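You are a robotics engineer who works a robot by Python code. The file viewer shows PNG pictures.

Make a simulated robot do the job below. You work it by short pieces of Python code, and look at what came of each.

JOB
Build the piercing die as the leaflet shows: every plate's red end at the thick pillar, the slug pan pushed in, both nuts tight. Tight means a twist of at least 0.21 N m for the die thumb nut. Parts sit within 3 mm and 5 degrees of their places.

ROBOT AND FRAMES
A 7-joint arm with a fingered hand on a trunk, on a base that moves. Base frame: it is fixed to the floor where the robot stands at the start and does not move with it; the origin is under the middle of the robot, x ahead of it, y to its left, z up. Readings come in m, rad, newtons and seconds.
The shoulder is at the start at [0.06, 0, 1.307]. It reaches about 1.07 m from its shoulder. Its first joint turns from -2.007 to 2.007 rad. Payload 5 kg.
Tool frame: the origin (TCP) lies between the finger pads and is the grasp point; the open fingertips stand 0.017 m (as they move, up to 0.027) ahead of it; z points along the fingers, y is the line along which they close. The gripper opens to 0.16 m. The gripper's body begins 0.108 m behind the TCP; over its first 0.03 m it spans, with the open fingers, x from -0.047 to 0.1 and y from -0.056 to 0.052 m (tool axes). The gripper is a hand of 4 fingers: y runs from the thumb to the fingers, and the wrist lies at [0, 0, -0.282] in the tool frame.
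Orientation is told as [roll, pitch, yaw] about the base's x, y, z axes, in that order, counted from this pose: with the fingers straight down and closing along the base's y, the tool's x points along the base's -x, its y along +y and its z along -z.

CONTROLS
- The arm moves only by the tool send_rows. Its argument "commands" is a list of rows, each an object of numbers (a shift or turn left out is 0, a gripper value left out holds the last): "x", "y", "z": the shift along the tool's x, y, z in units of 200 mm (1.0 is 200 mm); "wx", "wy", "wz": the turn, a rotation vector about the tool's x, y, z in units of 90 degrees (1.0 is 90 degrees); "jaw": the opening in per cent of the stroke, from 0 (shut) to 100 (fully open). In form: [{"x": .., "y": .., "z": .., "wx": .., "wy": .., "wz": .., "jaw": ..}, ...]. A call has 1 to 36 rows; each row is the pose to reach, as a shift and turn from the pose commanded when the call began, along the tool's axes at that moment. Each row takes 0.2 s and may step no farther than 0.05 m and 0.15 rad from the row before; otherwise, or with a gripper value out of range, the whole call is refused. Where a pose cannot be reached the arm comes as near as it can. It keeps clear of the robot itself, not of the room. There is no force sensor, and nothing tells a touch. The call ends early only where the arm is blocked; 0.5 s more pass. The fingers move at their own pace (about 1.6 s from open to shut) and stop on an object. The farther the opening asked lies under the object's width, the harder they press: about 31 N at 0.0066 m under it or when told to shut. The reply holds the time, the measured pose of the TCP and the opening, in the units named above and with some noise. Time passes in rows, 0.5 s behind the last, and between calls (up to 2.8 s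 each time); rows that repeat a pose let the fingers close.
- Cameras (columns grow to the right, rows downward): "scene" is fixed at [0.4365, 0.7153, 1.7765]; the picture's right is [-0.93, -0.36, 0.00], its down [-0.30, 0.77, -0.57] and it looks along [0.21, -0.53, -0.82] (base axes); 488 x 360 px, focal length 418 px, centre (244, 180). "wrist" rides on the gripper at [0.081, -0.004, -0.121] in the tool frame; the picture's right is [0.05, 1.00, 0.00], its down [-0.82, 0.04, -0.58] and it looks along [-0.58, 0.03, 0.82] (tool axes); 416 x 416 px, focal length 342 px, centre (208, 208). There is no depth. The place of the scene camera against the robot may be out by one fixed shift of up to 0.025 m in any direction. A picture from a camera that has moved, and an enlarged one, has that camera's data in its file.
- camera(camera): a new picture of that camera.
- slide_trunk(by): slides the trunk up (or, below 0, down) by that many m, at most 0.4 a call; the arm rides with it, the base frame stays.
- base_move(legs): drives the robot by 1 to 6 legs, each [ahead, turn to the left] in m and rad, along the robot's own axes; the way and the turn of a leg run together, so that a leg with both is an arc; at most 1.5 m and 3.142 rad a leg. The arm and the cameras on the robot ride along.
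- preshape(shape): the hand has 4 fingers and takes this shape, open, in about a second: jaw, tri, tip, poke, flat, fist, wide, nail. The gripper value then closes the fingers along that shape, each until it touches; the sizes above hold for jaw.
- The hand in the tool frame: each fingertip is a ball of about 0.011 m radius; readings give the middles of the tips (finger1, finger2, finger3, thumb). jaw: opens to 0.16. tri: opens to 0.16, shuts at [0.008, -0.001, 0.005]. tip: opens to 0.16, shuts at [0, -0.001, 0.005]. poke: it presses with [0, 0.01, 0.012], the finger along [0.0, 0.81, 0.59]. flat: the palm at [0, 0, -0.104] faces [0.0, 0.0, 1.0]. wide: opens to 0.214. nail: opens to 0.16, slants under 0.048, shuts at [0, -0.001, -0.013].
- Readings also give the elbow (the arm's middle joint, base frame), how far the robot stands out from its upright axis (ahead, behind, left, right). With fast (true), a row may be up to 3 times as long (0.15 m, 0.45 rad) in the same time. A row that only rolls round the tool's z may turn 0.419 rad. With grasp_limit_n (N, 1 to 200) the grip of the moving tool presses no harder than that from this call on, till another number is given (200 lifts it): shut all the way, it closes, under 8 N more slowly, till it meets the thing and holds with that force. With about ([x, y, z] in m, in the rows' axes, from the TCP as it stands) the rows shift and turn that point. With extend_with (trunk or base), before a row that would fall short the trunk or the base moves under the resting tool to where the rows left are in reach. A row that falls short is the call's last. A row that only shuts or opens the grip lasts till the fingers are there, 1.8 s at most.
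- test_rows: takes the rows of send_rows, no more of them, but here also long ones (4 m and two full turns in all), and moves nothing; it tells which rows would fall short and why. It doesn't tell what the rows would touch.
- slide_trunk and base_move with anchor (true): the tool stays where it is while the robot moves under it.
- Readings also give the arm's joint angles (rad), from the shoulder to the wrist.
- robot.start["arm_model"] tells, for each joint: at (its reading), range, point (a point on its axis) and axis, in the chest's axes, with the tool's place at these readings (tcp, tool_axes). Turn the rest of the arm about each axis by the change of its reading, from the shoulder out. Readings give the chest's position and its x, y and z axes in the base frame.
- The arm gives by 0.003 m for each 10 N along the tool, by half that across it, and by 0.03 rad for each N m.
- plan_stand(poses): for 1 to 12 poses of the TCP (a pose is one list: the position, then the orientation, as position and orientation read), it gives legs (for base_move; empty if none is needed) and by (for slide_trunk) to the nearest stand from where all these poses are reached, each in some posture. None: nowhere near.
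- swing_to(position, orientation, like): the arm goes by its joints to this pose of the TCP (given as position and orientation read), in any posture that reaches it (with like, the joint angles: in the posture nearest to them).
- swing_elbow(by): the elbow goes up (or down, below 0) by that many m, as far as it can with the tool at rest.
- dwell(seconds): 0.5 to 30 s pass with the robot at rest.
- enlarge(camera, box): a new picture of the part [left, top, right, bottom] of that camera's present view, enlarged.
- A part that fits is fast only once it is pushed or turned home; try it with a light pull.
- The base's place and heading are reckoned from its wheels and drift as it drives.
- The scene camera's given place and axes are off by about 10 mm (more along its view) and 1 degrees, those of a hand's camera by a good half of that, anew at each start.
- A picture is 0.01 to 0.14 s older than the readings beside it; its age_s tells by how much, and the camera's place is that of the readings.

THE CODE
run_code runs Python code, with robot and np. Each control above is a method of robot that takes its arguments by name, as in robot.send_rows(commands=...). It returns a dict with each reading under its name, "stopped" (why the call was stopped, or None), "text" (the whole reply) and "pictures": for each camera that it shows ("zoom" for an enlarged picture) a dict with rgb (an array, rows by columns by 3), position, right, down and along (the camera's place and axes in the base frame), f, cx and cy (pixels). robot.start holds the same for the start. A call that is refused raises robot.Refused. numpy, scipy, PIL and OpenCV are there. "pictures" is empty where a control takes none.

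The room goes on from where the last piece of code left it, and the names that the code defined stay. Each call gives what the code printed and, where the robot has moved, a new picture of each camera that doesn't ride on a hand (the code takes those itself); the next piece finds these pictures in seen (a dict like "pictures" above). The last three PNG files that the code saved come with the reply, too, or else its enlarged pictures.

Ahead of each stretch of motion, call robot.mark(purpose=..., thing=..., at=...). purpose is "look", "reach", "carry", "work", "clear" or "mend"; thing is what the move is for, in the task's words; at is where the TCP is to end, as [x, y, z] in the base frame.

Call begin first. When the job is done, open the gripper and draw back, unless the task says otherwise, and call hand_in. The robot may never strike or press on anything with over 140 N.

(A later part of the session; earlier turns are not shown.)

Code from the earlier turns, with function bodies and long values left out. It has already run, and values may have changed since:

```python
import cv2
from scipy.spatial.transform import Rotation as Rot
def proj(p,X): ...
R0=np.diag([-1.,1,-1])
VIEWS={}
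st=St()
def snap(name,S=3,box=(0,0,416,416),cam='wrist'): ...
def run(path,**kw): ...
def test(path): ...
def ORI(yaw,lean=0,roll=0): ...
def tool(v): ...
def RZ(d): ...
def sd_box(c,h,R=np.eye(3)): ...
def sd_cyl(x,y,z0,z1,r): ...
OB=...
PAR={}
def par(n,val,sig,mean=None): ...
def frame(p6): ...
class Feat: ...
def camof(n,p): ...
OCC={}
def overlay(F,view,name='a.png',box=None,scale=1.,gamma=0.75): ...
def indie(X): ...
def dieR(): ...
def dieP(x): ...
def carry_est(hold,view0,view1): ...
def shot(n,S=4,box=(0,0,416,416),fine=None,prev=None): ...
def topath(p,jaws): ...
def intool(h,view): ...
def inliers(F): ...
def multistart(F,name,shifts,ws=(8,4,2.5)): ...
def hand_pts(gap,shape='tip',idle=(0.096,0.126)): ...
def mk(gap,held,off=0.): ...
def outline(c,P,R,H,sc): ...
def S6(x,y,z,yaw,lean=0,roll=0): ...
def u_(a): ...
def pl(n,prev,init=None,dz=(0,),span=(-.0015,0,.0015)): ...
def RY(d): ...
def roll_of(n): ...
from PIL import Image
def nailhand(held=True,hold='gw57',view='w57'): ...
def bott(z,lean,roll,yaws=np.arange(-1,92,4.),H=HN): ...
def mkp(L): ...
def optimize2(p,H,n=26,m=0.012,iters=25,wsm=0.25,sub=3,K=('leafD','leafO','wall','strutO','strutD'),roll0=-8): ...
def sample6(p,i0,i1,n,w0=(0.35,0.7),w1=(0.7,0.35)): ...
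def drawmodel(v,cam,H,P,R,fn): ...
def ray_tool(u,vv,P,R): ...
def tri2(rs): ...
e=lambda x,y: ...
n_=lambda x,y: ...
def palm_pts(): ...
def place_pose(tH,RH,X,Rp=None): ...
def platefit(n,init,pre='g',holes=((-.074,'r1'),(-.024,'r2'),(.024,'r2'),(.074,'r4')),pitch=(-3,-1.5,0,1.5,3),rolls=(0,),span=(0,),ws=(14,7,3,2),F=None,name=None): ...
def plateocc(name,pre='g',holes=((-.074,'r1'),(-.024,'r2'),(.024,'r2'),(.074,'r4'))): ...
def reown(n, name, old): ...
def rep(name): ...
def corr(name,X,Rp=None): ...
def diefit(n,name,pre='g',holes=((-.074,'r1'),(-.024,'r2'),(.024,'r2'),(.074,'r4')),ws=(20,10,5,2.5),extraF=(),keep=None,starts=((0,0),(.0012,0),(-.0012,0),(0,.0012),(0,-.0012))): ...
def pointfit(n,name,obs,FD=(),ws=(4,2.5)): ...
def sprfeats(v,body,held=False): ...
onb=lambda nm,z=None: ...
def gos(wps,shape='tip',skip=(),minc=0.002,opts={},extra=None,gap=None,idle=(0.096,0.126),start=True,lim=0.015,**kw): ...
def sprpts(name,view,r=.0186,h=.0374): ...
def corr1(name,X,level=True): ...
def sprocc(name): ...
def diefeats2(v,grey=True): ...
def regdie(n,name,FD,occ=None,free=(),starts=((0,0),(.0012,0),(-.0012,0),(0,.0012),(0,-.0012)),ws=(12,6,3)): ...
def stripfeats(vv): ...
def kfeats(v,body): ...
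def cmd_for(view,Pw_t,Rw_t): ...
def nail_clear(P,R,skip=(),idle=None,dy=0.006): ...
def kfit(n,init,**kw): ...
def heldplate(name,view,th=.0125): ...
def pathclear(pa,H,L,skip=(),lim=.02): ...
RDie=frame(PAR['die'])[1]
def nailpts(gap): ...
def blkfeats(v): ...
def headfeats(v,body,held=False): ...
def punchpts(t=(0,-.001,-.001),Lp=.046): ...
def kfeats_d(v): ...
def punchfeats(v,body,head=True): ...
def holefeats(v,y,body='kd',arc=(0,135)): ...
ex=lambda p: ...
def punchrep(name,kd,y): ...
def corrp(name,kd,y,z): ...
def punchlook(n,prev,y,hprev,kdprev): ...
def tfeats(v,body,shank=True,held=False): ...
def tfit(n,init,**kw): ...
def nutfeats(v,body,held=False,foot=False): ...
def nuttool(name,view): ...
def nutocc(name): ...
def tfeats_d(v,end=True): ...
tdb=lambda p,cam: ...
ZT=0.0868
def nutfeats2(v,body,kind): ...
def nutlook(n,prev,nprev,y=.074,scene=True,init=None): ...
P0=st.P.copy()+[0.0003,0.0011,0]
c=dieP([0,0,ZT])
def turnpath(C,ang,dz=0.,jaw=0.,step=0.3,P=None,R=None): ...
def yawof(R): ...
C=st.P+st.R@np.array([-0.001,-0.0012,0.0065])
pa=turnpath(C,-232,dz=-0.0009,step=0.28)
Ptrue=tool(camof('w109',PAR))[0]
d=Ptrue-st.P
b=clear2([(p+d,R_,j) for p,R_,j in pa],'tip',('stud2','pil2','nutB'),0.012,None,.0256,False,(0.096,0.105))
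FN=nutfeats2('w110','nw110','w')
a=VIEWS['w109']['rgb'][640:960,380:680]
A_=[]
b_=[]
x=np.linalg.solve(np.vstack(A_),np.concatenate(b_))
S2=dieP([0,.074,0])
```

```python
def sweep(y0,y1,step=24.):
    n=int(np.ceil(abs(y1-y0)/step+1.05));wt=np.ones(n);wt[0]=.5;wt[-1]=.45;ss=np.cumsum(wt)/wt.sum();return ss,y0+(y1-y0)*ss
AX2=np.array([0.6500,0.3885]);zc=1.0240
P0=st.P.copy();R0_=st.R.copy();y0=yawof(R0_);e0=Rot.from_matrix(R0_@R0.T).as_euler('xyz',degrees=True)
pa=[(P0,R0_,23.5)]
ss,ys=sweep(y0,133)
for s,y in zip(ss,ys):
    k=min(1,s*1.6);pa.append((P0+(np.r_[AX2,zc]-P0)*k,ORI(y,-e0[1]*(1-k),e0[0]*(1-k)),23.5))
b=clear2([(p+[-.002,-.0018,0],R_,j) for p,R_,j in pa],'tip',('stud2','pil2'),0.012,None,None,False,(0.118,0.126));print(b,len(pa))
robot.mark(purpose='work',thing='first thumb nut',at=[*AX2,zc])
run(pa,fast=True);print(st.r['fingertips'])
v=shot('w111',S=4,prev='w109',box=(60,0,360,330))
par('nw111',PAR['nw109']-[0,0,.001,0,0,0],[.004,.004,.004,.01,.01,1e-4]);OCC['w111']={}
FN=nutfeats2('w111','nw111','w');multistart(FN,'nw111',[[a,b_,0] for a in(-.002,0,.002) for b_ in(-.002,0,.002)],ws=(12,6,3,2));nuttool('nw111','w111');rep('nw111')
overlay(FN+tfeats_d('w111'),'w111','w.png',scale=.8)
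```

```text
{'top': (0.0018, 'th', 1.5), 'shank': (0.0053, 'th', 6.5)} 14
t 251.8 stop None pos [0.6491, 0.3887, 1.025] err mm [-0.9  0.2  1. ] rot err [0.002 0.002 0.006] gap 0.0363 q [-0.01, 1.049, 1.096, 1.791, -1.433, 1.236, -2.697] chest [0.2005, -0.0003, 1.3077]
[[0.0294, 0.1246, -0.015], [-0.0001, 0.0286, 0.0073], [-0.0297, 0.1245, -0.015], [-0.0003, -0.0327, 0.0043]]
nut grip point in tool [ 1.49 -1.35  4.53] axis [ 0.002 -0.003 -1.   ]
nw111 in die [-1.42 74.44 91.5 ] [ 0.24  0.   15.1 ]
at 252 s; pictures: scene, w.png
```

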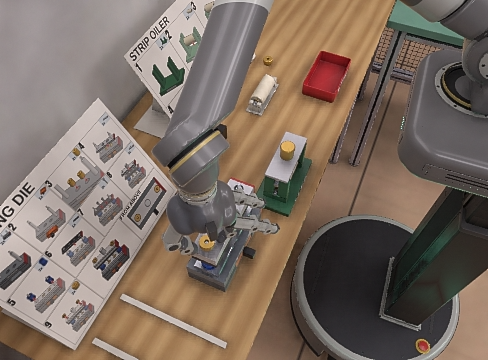

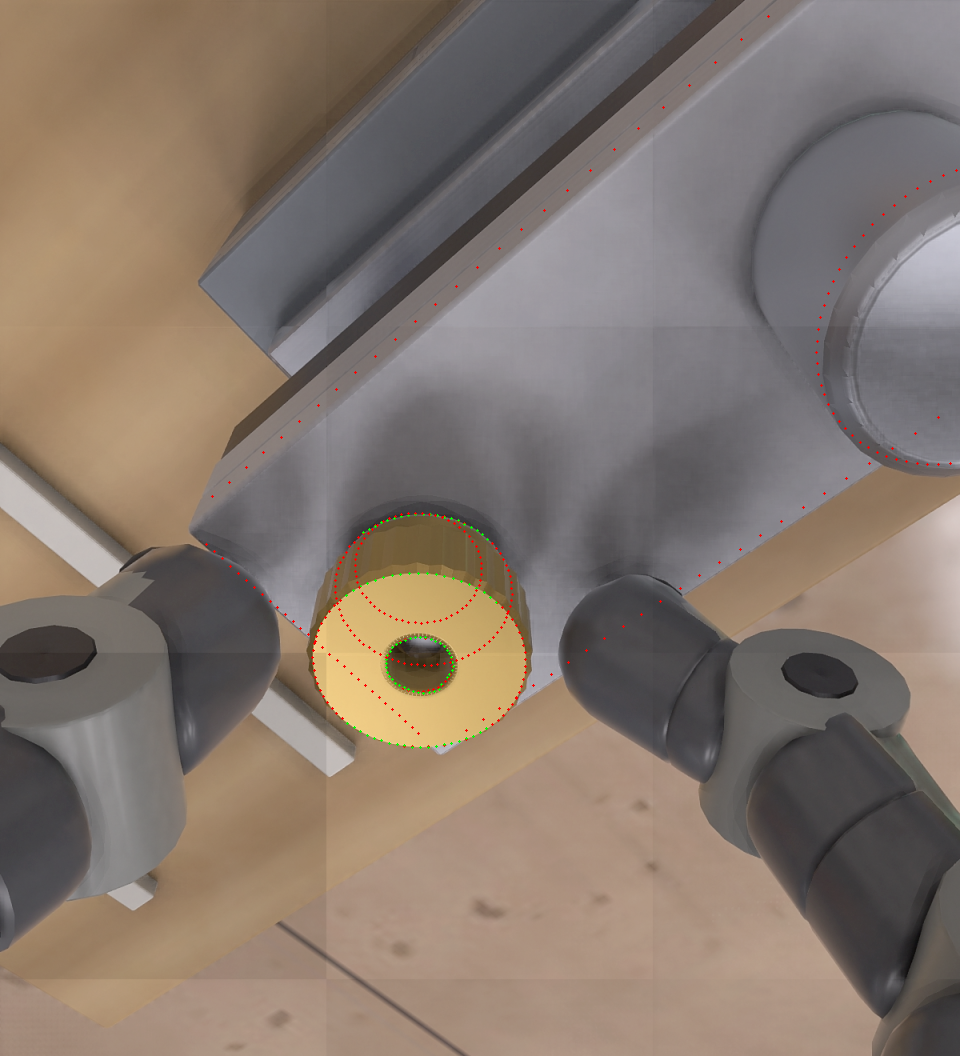

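```python
AX2=np.array([0.6503,0.3882])
def stroke(AX,z0,z1,y0,y1,jaw,step=24.):
    ss,ys=sweep(y0,y1,step);return [(np.r_[AX,z0+(z1-z0)*s],ORI(y),jaw) for s,y in zip(ss,ys)]
def studdepth(n,tag):
    v=VIEWS[n];o,R=frame(PAR['n'+n]);c=camof(n,PAR);u=proj(c,o+R@[0,0,.018]).round().astype(int)
    crop=c['rgb'][u[1]-60:u[1]+60,u[0]-60:u[0]+60];CROPS.append(cv2.resize(crop,None,fx=3,fy=3,interpolation=cv2.INTER_CUBIC))
    Image.fromarray((255*(np.concatenate(CROPS[-5:],1)/255.)**.6).astype(np.uint8)).save('a.png')
CROPS=[];[studdepth(n,0) for n in('w109','w110','w111')]
def nutshot(n,prev,nprev,box=(90,120,330,290)):
    v=shot(n,S=4,prev=prev,box=box);t_,R_=intool('n'+nprev,nprev);P,R=tool(camof(n,PAR))
    par('n'+n,np.r_[P+R@t_,0,0,0],[.004,.004,.004,.01,.01,1e-4]);OCC[n]={}
    FN=nutfeats2(n,'n'+n,'w');k=multistart(FN,'n'+n,[[a,b_,0] for a in(-.0015,0,.0015) for b_ in(-.0015,0,.0015)],ws=(12,6,3,2));nuttool('n'+n,n);print(k,'foot z in die',round(indie(PAR['n'+n][:3])[2]*1000,2))
    overlay(FN,n,'w.png');studdepth(n,0)
pa=[(st.P.copy(),st.R.copy(),16.)]+stroke(AX2,zc,zc-0.0009,133,-138,16.)
robot.mark(purpose='work',thing='first thumb nut',at=pa[-1][0].tolist())
run(pa,fast=True);print(st.r['fingertips'])
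nutshot('w112','w111','w111')
```

```text
t 255.5 stop None pos [0.651, 0.3878, 1.0232] err mm [ 0.7 -0.4  0.1] rot err [ 0.004 -0.    -0.001] gap 0.0267 q [-0.496, 0.703, 0.368, 1.789, -0.576, 0.831, 1.679] chest [0.2, -0.0008, 1.3054]
[[0.0297, 0.1059, -0.0008], [0.0001, 0.0236, 0.0054], [-0.0304, 0.1054, -0.0009], [0.0002, -0.0265, 0.0038]]
nut grip point in tool [ 0.68 -1.61  4.07] axis [ 0.004 -0.007 -1.   ]
78 foot z in die 88.61
at 256 s; pictures: scene, w.png, a.png
```

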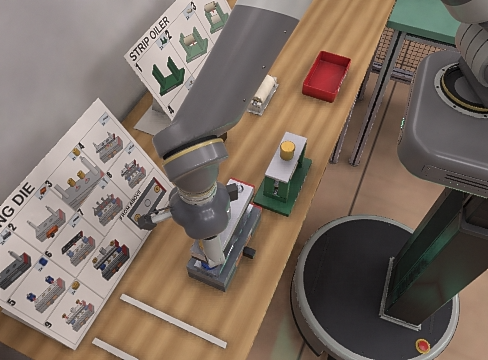

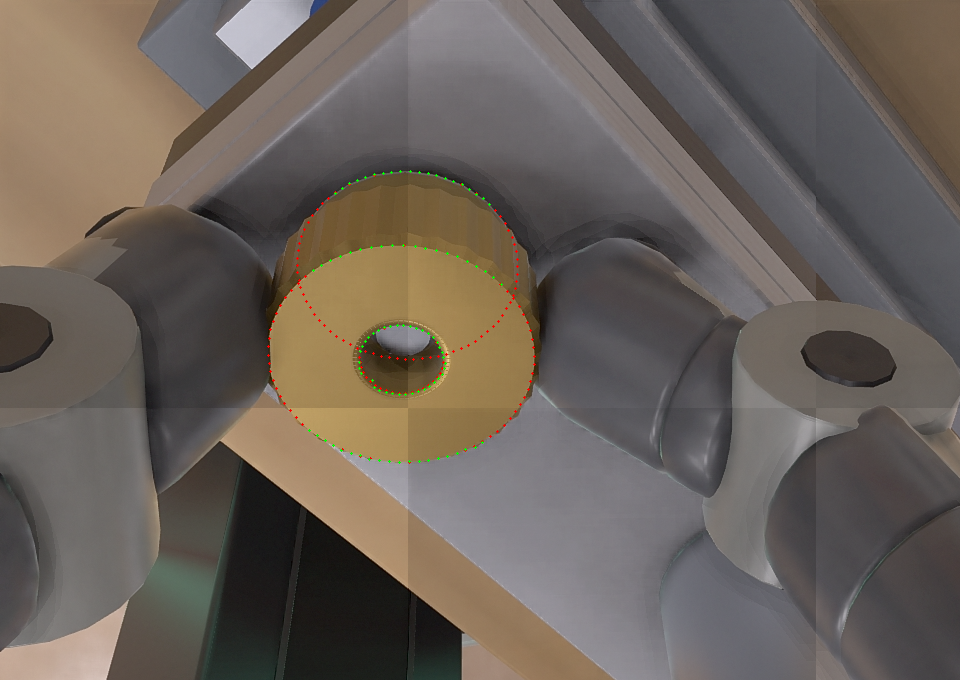

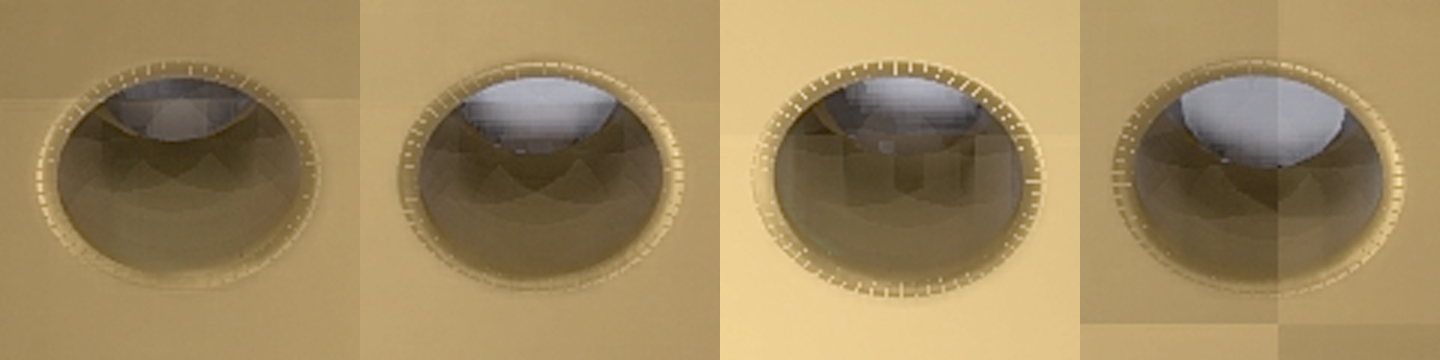

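```python
def cycle(AX,z0,z1,ya,yb,jg=16.,jo=23.5,**kw):
    y0=yawof(st.R);y0=y0-360 if y0>ya else y0
    ss,ys=sweep(y0,ya);P0=st.P.copy();Pa=np.r_[AX,z0]
    pa=[(P0,st.R.copy(),jo)]+[(P0+(Pa-P0)*s,ORI(y),jo) for s,y in zip(ss,ys)]+[(Pa,ORI(ya),jg)]+stroke(AX,z0,z1,ya,yb,jg)
    return run(pa,fast=True,**kw)
robot.mark(purpose='work',thing='first thumb nut',at=[*AX2,1.0226])
cycle(AX2,1.0235,1.0227,133,-138);print(st.r['fingertips'])
nutshot('w113','w112','w112')
cycle(AX2,1.0233,1.0226,133,-138);print(st.r['fingertips'])
nutshot('w114','w113','w113')
```

```text
t 262.7 stop None pos [0.6502, 0.3873, 1.0234] err mm [-0.1 -0.9  0.7] rot err [0.003 0.001 0.001] gap 0.026 q [-0.592, 0.688, 0.243, 1.787, -0.447, 0.806, 1.592] chest [0.2003, -0.0006, 1.3066]
[[0.0298, 0.1061, 0.0006], [0.0001, 0.0236, 0.0054], [-0.0301, 0.1014, 0.0016], [0.0002, -0.0265, 0.0038]]
nut grip point in tool [ 0.31 -1.48  4.22] axis [ 0.004 -0.005 -1.   ]
78 foot z in die 87.84
t 270.0 stop None pos [0.6502, 0.3873, 1.0234] err mm [-0.1 -0.9  0.8] rot err [-0.001  0.002  0.001] gap 0.0266 q [-0.576, 0.691, 0.264, 1.785, -0.469, 0.815, 1.604] chest [0.2003, -0.0006, 1.3064]
[[0.0295, 0.1075, -0.0023], [0.0001, 0.0236, 0.0054], [-0.0302, 0.1076, -0.0022], [0.0002, -0.0265, 0.0038]]
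nut grip point in tool [ 0.54 -1.46  4.84] axis [ 0.003 -0.005 -1.   ]
75 foot z in die 87.13
at 270 s; pictures: scene, w.png, a.png
```

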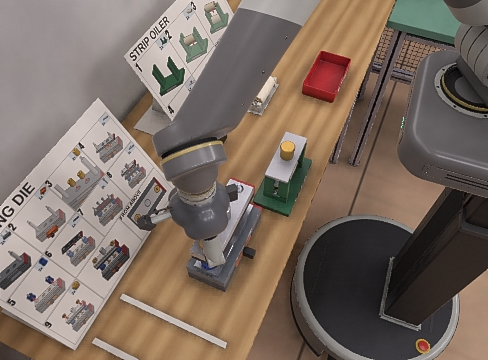

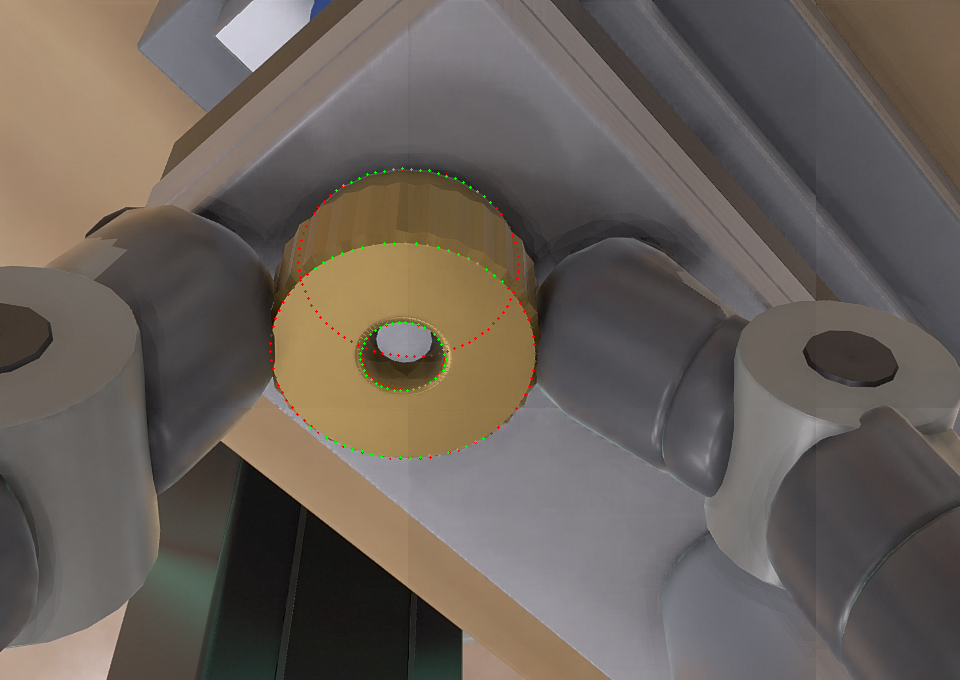

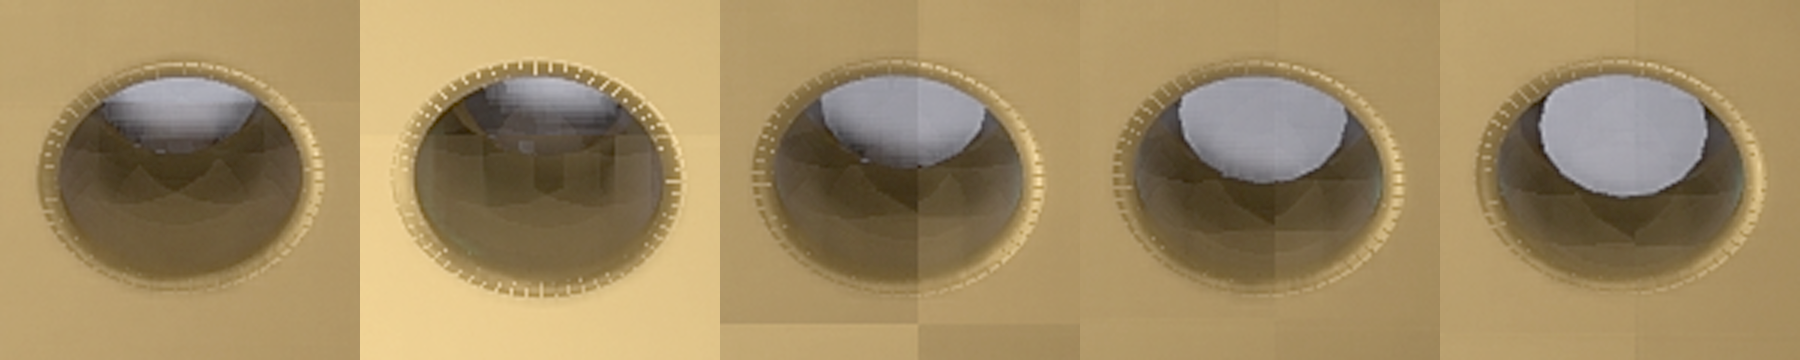

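```python
cycle(AX2,1.0228,1.0222,133,-138);print(st.r['fingertips'],st.r['orientation'])
nutshot('w115','w114','w114')
```

```text
t 277.3 stop None pos [0.6504, 0.387, 1.0234] err mm [ 0.1 -1.2  1.2] rot err [ 0.002  0.001 -0.003] gap 0.0257 q [-0.572, 0.689, 0.269, 1.789, -0.476, 0.813, 1.614] chest [0.2003, -0.0006, 1.3063]
[[0.0301, 0.111, -0.0041], [-0.0001, 0.0219, 0.0056], [-0.0295, 0.1107, -0.0043], [0.0002, -0.0265, 0.0038]] [-0.002, 0.001, -2.412]
nut grip point in tool [-0.14 -1.75  6.77] axis [ 0.014 -0.002 -1.   ]
74 foot z in die 85.22
at 277 s; pictures: scene, w.png, a.png
```

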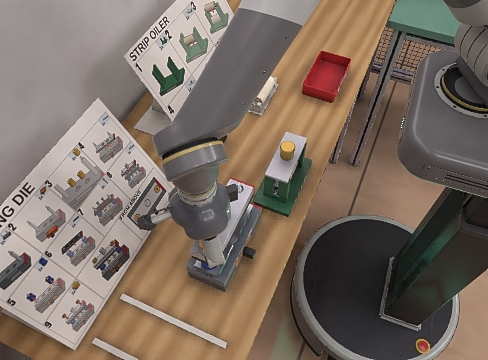

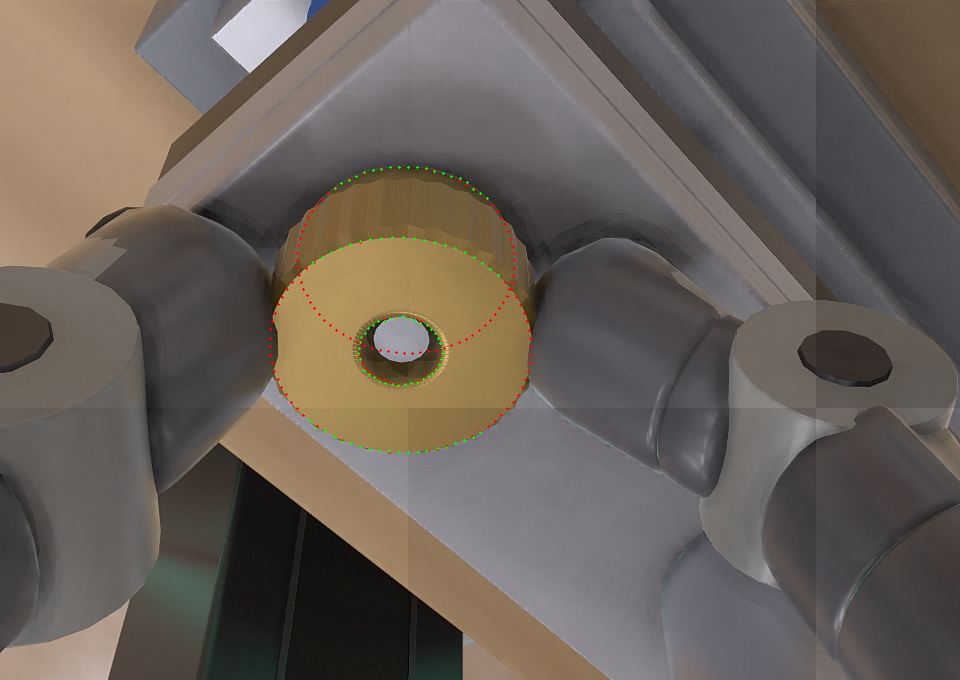

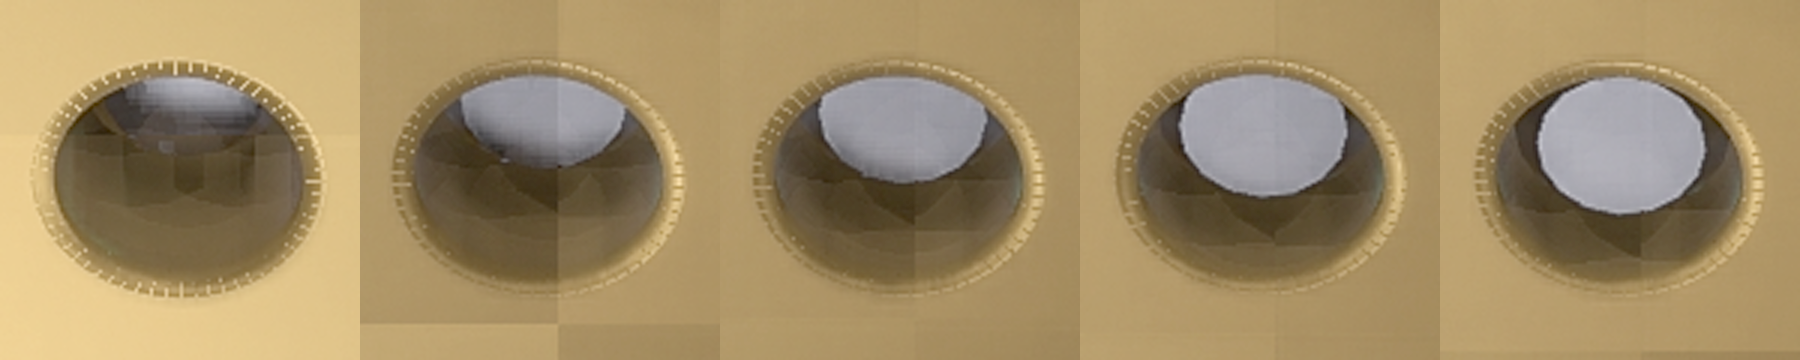

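```python
cycle(AX2,1.0206,1.0203,133,-60);print(st.r['fingertips'],st.r['orientation'])
nutshot('w116','w115','w115')
```

```text
t 283.6 stop None pos [0.6495, 0.387, 1.0215] err mm [-0.8 -1.2  1.2] rot err [-0.002  0.001  0.001] gap 0.0266 q [-0.36, 0.757, 0.55, 1.785, -0.782, 0.885, 0.44] chest [0.2003, -0.0008, 1.3063]
[[0.0297, 0.1007, 0.0008], [0.0007, 0.0233, 0.006], [-0.03, 0.1084, -0.0009], [0.0002, -0.0265, 0.0038]] [-0.002, -0.001, -1.046]
nut grip point in tool [ 1.06 -1.35  5.17] axis [ 0.006 -0.002 -1.   ]
89 foot z in die 85.99
at 284 s; pictures: scene, w.png, a.png
```

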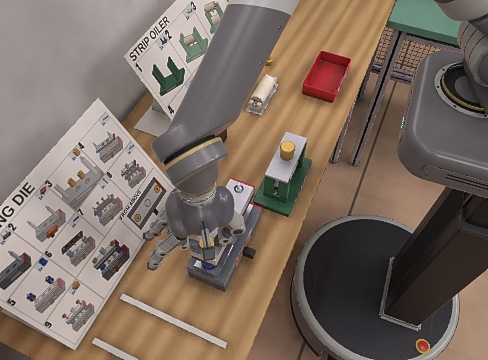

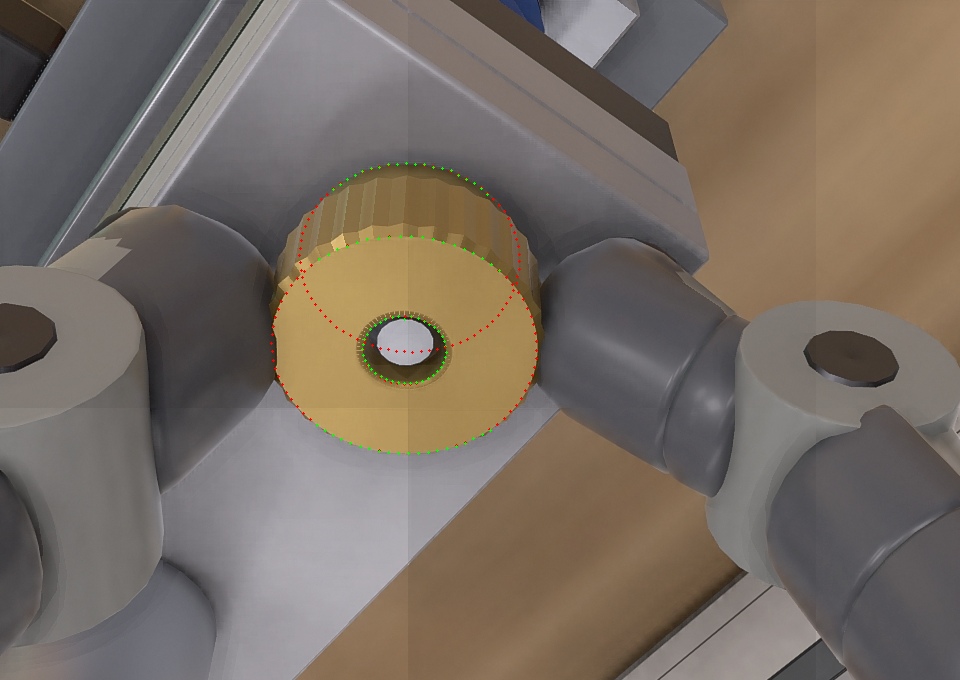

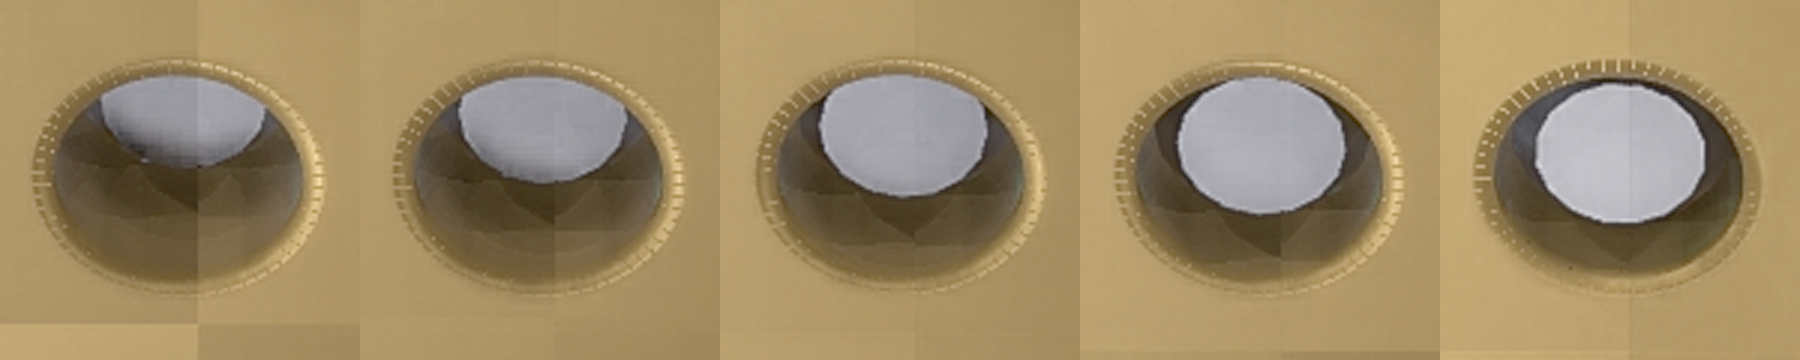

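```python
KN=[]
def knurl(n,name):
    f=snap(n+'k',S=6,box=(150,150,232,240));f['shot']=n;c=camof(n+'k',PAR);P,R=tool(camof(n,PAR));t_,R_=intool(name,n);o=P+R@t_
    ang=np.radians(np.arange(-180,180,0.25));rr=np.arange(.0132,.0162,.00005)
    X=o+np.array([0,0,.017])+rr[:,None,None]*(np.cos(ang)[None,:,None]*R[:,0]+np.sin(ang)[None,:,None]*R[:,1])
    uv=proj(c,X.reshape(-1,3)).reshape(len(rr),len(ang),2).astype(np.float32)-.5;im=cv2.remap(c['rgb'],uv[...,0],uv[...,1],cv2.INTER_LINEAR)
    im=np.roll(im,240,1);strip=np.concatenate([im[:,:480],im[:,720:1200]],1);KN.append(cv2.resize(strip,None,fx=1.6,fy=2,interpolation=cv2.INTER_CUBIC))
    # far silhouette: brass against the background
    y=im[:,:480].astype(float);br=((y[...,0]-y[...,2])/(y.sum(2)+1));rad=(br>0.16).sum(0).astype(float);a=np.arange(480)*.25
    m=slice(90,390);z=rad[m]-np.polyval(np.polyfit(a[m],rad[m],4),a[m]);best=max((abs(np.sum(z*np.exp(-1j*np.radians(a[m])*k))),k) for k in range(18,42))
    k=NK or best[1];ph=-np.angle(np.sum(z*np.exp(-1j*np.radians(a[m])*k)))/k
    print('teeth',best[1],'amp',round(best[0]/150*.05,3),'phase deg',round(np.degrees(ph)%(360/k),2))
    Image.fromarray((255*(np.concatenate(KN[-7:],0)/255.)**.7).astype(np.uint8)).save('k.png')
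NK=None
knurl('w116','nw116')
pa=[(st.P.copy(),st.R.copy(),0.)]+stroke(AX2,1.0203,1.0202,-60,-100,0.,step=12)
run(pa,fast=True,grasp_limit_n=200);print(st.r['fingertips'],st.r['orientation'])
nutshot('w117','w116','w116');knurl('w117','nw117')
```

```text
teeth 30 amp 0.042 phase deg 9.78
t 285.6 stop None pos [0.6498, 0.3846, 1.0197] err mm [-0.5 -3.6 -0.5] rot err [-0.006 -0.001 -0.001] gap 0.0241 q [-0.459, 0.723, 0.417, 1.789, -0.644, 0.841, 1.059] chest [0.1994, -0.0006, 1.3077]
[[0.0304, 0.094, 0.004], [-0.0001, 0.0181, 0.0052], [-0.0297, 0.0949, 0.0038], [0.0001, -0.0221, 0.0014]] [0.002, -0.006, -1.746]
nut grip point in tool [ 3.01 -1.57  4.1 ] axis [ 0.004 -0.    -1.   ]
87 foot z in die 86.44
teeth 29 amp 0.044 phase deg 8.56
at 286 s; pictures: scene, w.png, a.png, k.png
```

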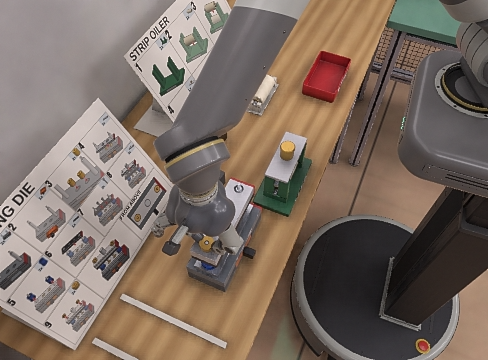

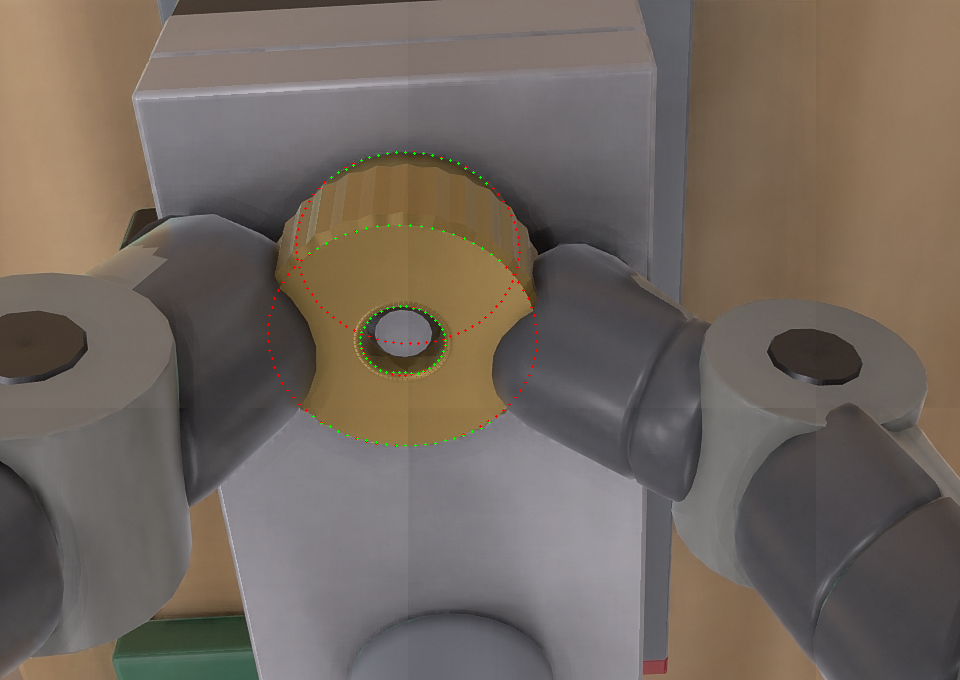

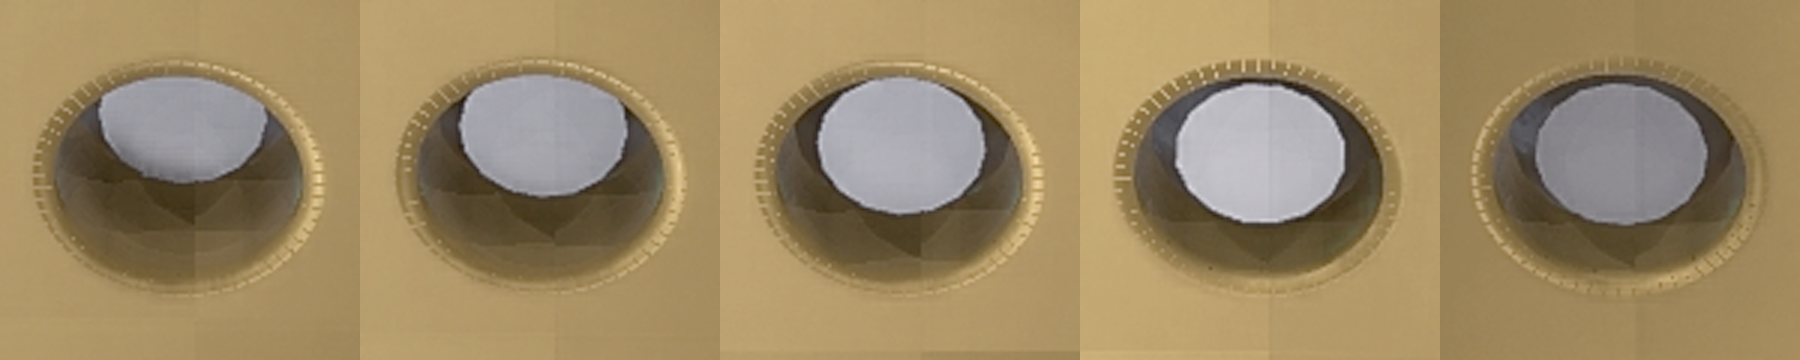

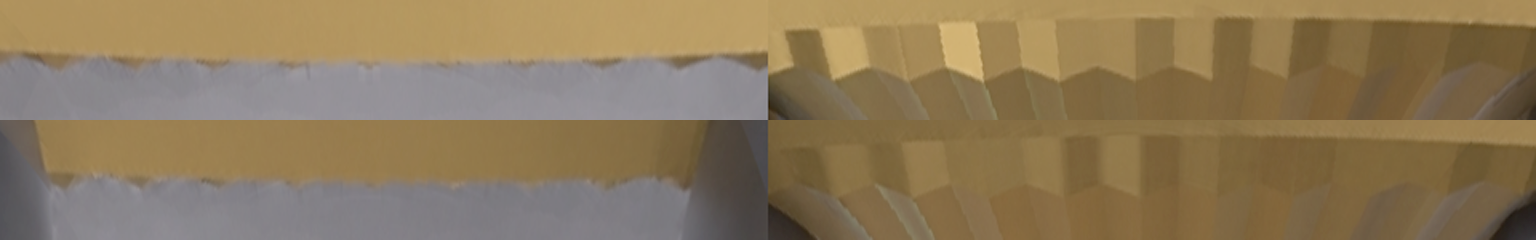

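```python
NK=30
AXn=AX2+[0.0002,0.0018]
ss,ys=sweep(-100,-136,12)
pa=[(np.r_[AX2+(AXn-AX2)*min(1,2*s),1.0202],ORI(y),0.) for s,y in zip(ss,ys)]
run(pa,fast=True);print(st.r['fingertips'],st.r['orientation'])
nutshot('w118','w117','w117');knurl('w118','nw118')
```

```text
t 286.9 stop None pos [0.6504, 0.3873, 1.0212] err mm [-0.1 -2.7  1. ] rot err [-0.001 -0.001  0.009] gap 0.024 q [-0.55, 0.702, 0.302, 1.785, -0.517, 0.813, 1.6] chest [0.1999, -0.0002, 1.3082]
[[0.0304, 0.094, 0.004], [-0.0003, 0.0191, 0.0058], [-0.0297, 0.0949, 0.0038], [0.0001, -0.0209, 0.0018]] [0.002, 0.0, -2.365]
nut grip point in tool [-0.08 -1.23  4.69] axis [ 0.012 -0.002 -1.   ]
77 foot z in die 85.64
teeth 29 amp 0.041 phase deg 7.46
at 287 s; pictures: scene, w.png, a.png, k.png
```

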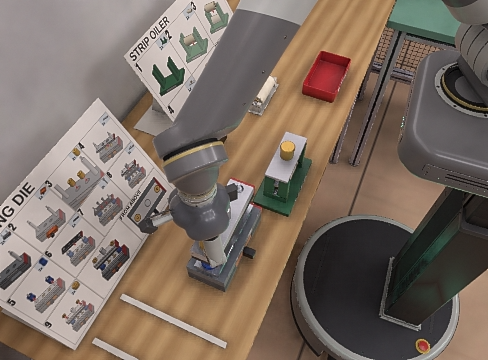

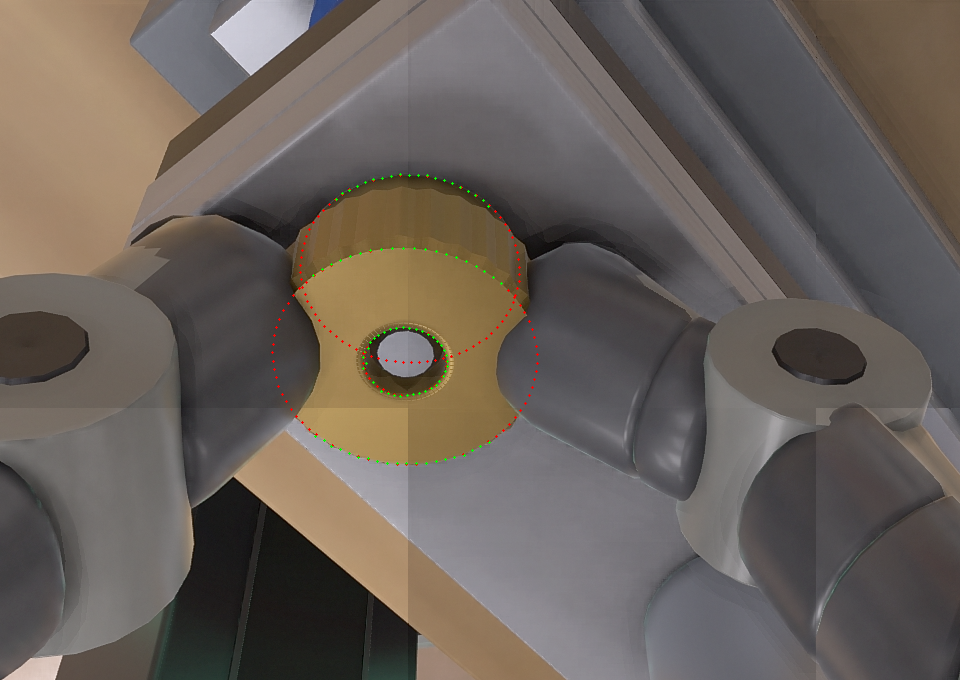

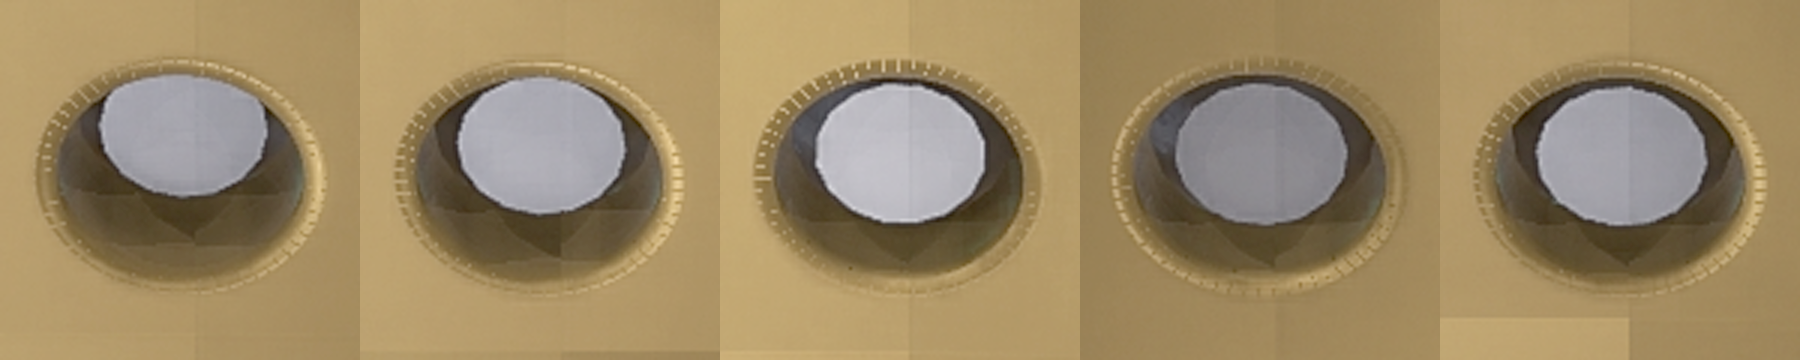

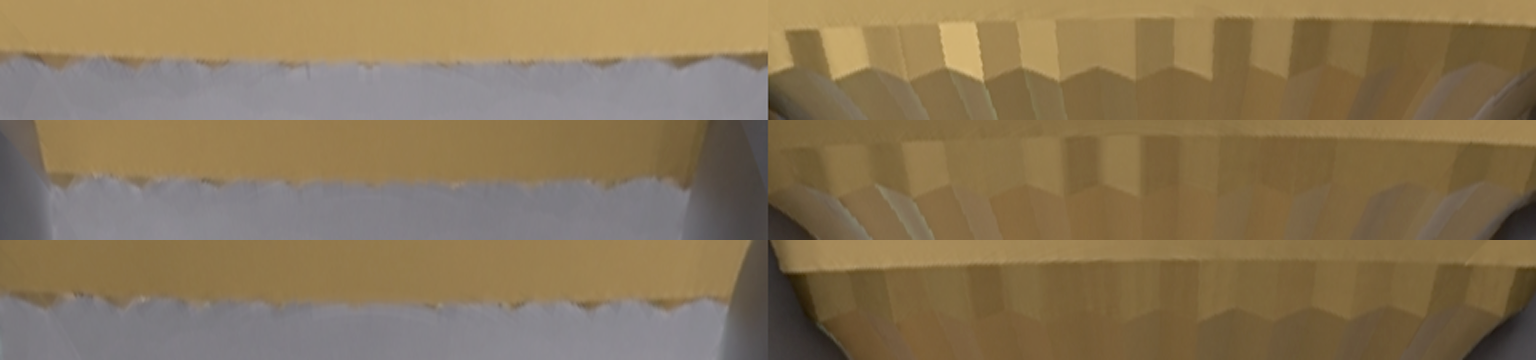

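```python
AX3=np.array([0.6503,0.3890]);P0=st.P.copy();Pa=np.r_[AX3,1.0202]
ss,ys=sweep(-136,-92,20)
pa=[(P0,st.R.copy(),23.5)]+[(P0+(Pa-P0)*s,ORI(y),23.5) for s,y in zip(ss,ys)]+[(Pa,ORI(-92),0.)]
run(pa,fast=True);print(st.r['fingertips'],st.r['orientation'])
KN.clear();nutshot('w119','w118','w118');knurl('w119','nw119')
pa=[(Pa,ORI(y),0.) for y in(-94,-97,-99.5,-100)]
run(pa);print(st.r['fingertips'],st.r['orientation'])
nutshot('w120','w119','w119');knurl('w120','nw120')
```

```text
t 289.8 stop None pos [0.6505, 0.388, 1.0214] err mm [ 0.2 -1.   1.2] rot err [-0.004 -0.003  0.002] gap 0.0221 q [-0.442, 0.728, 0.445, 1.785, -0.672, 0.852, 0.939] chest [0.2001, -0.0003, 1.3079]
[[0.0292, 0.1167, -0.0084], [-0.0004, 0.02, 0.0052], [-0.0306, 0.1181, -0.0089], [-0.0008, -0.0232, 0.0039]] [0.003, -0.004, -1.604]
nut grip point in tool [ 0.02 -1.32  5.72] axis [ 0.007  0.001 -1.   ]
87 foot z in die 85.87
teeth 29 amp 0.039 phase deg 0.71
t 290.9 stop None pos [0.6494, 0.389, 1.0224] err mm [-0.9  0.   2.2] rot err [ 0.003 -0.005  0.01 ] gap 0.022 q [-0.461, 0.719, 0.417, 1.792, -0.639, 0.831, 1.054] chest [0.2, -0.0003, 1.3079]
[[0.0294, 0.1027, 0.001], [-0.0004, 0.02, 0.0052], [-0.0298, 0.1027, 0.0016], [0.0002, -0.0221, 0.0028]] [0.004, 0.004, -1.735]
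nut grip point in tool [-0.12 -1.23  5.26] axis [ 0.013  0.002 -1.   ]
85 foot z in die 87.0
teeth 29 amp 0.038 phase deg 5.89
at 291 s; pictures: scene, w.png, a.png, k.png
```

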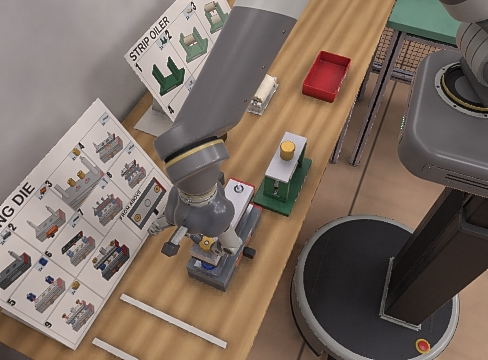

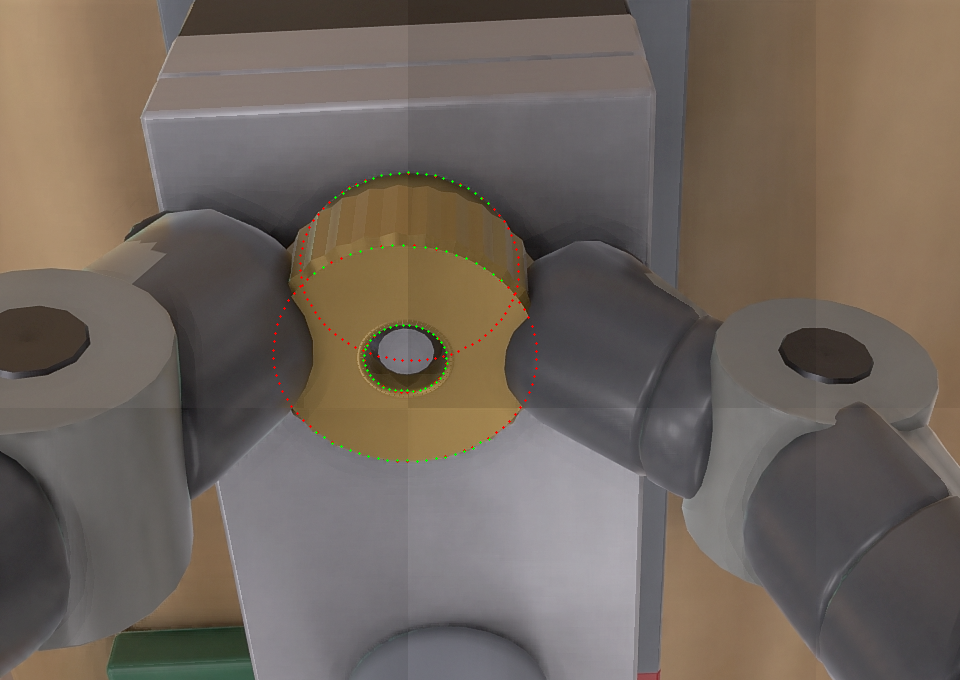

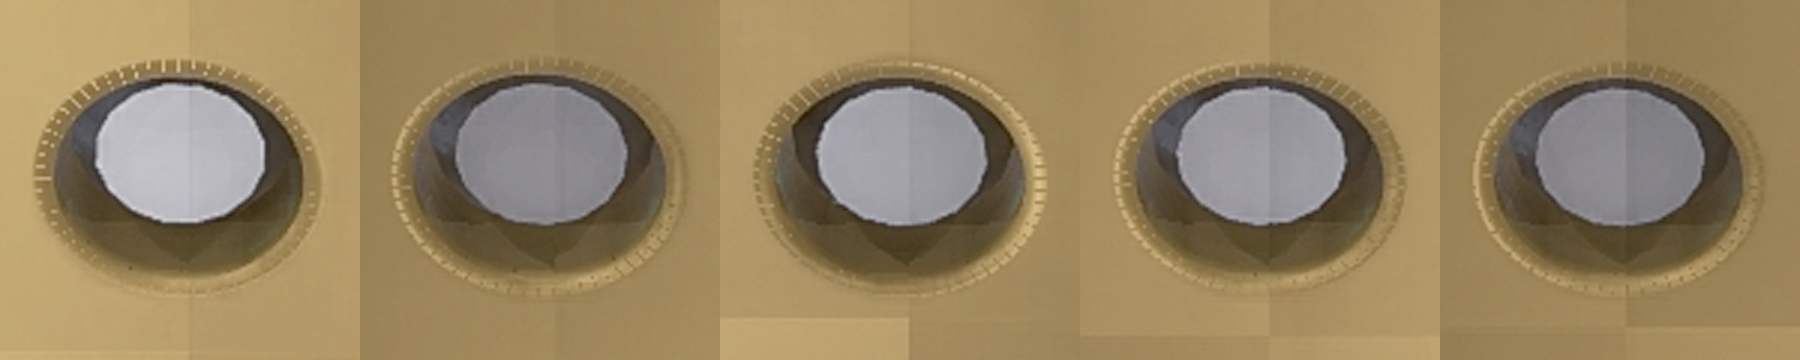

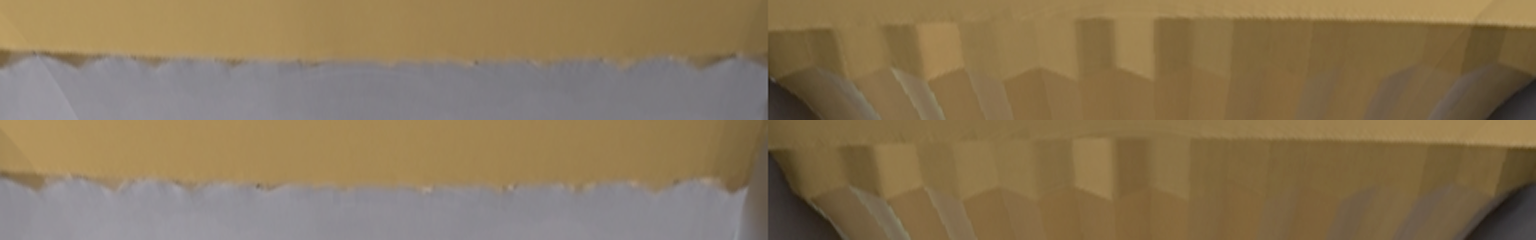

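```python
pa=[(Pa,ORI(y),0.) for y in(-103,-108,-114,-119,-121)]
run(pa);print(st.r['fingertips'],st.r['orientation'])
nutshot('w121','w120','w120',box=(60,60,360,330));knurl('w121','nw121')
run([(Pa,st.R.copy(),23.5)]);print(st.r['fingertips'],st.r['orientation'])
nutshot('w122','w121','w121',box=(60,60,360,330));knurl('w122','nw122')
def handyaw(n):
    OCC[n]={'nut':nutocc('n'+n),'shank':OB['shank']};par('tp'+n,np.r_[dieP([*PAR['txy'],ZT]),PAR['die'][3:]],[.004,.004,.003,.006,.006,.03])
    F=[Feat(n,'tp'+n,'l',lambda p,sx=sx:([sx*p['tW'][0],-.085,0],[sx*p['tW'][0],.092,0]),name='side',n=80) for sx in(-1,1)]+[Feat(n,'tp'+n,'l',lambda p,z=z,sy=sy:([-.025,sy*p['tL'][0],z],[.025,sy*p['tL'][0],z]),name='end',n=50) for z in(0,-.0225) for sy in(-1,1)]
    multistart(F,'tp'+n,[[a,b,0] for a in(-.002,0,.002) for b in(-.002,0,.002)],ws=(14,7,3,2))
    t_,R_=intool('tp'+n,n);a=np.arctan2(R_[1,1],R_[0,1]);print(n,'plate axis in tool',round(a,4),inliers(F));return F
F=handyaw('w121');overlay(F,'w121','a.png',scale=.7);F=handyaw('w122');overlay(F,'w122','w.png',scale=.7)
```

```text
t 292.5 stop None pos [0.6496, 0.3895, 1.0225] err mm [-0.7  0.5  2.3] rot err [-0.002 -0.003  0.015] gap 0.0221 q [-0.508, 0.71, 0.358, 1.785, -0.578, 0.826, 1.374] chest [0.2001, -0.0002, 1.3081]
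[[0.0303, 0.0959, 0.0044], [-0.0004, 0.02, 0.0052], [-0.0304, 0.1077, -0.0013], [0.0002, -0.0221, 0.0028]] [0.003, 0.0, -2.097]
nut grip point in tool [-0.82 -0.96  5.55] axis [ 0.011 -0.003 -1.   ]
86 foot z in die 85.68
teeth 29 amp 0.043 phase deg 10.83
t 294.0 stop None pos [0.649, 0.3887, 1.0224] err mm [-1.3 -0.3  2.2] rot err [-0.001 -0.    -0.001] gap 0.0381 q [-0.51, 0.709, 0.354, 1.787, -0.574, 0.824, 1.384] chest [0.2001, -0.0002, 1.3081]
[[0.0296, 0.1223, -0.0125], [0.0006, 0.0288, 0.0056], [-0.0294, 0.1224, -0.0143], [0.0003, -0.0316, 0.004]] [0.001, -0.001, -2.113]
nut grip point in tool [ 0.12 -0.91  5.46] axis [ 0.012  0.002 -1.   ]
93 foot z in die 85.35
teeth 30 amp 0.038 phase deg 8.95
w121 plate axis in tool -0.4709 153
w122 plate axis in tool -0.4859 169
at 294 s; pictures: scene, k.png, a.png, w.png
```

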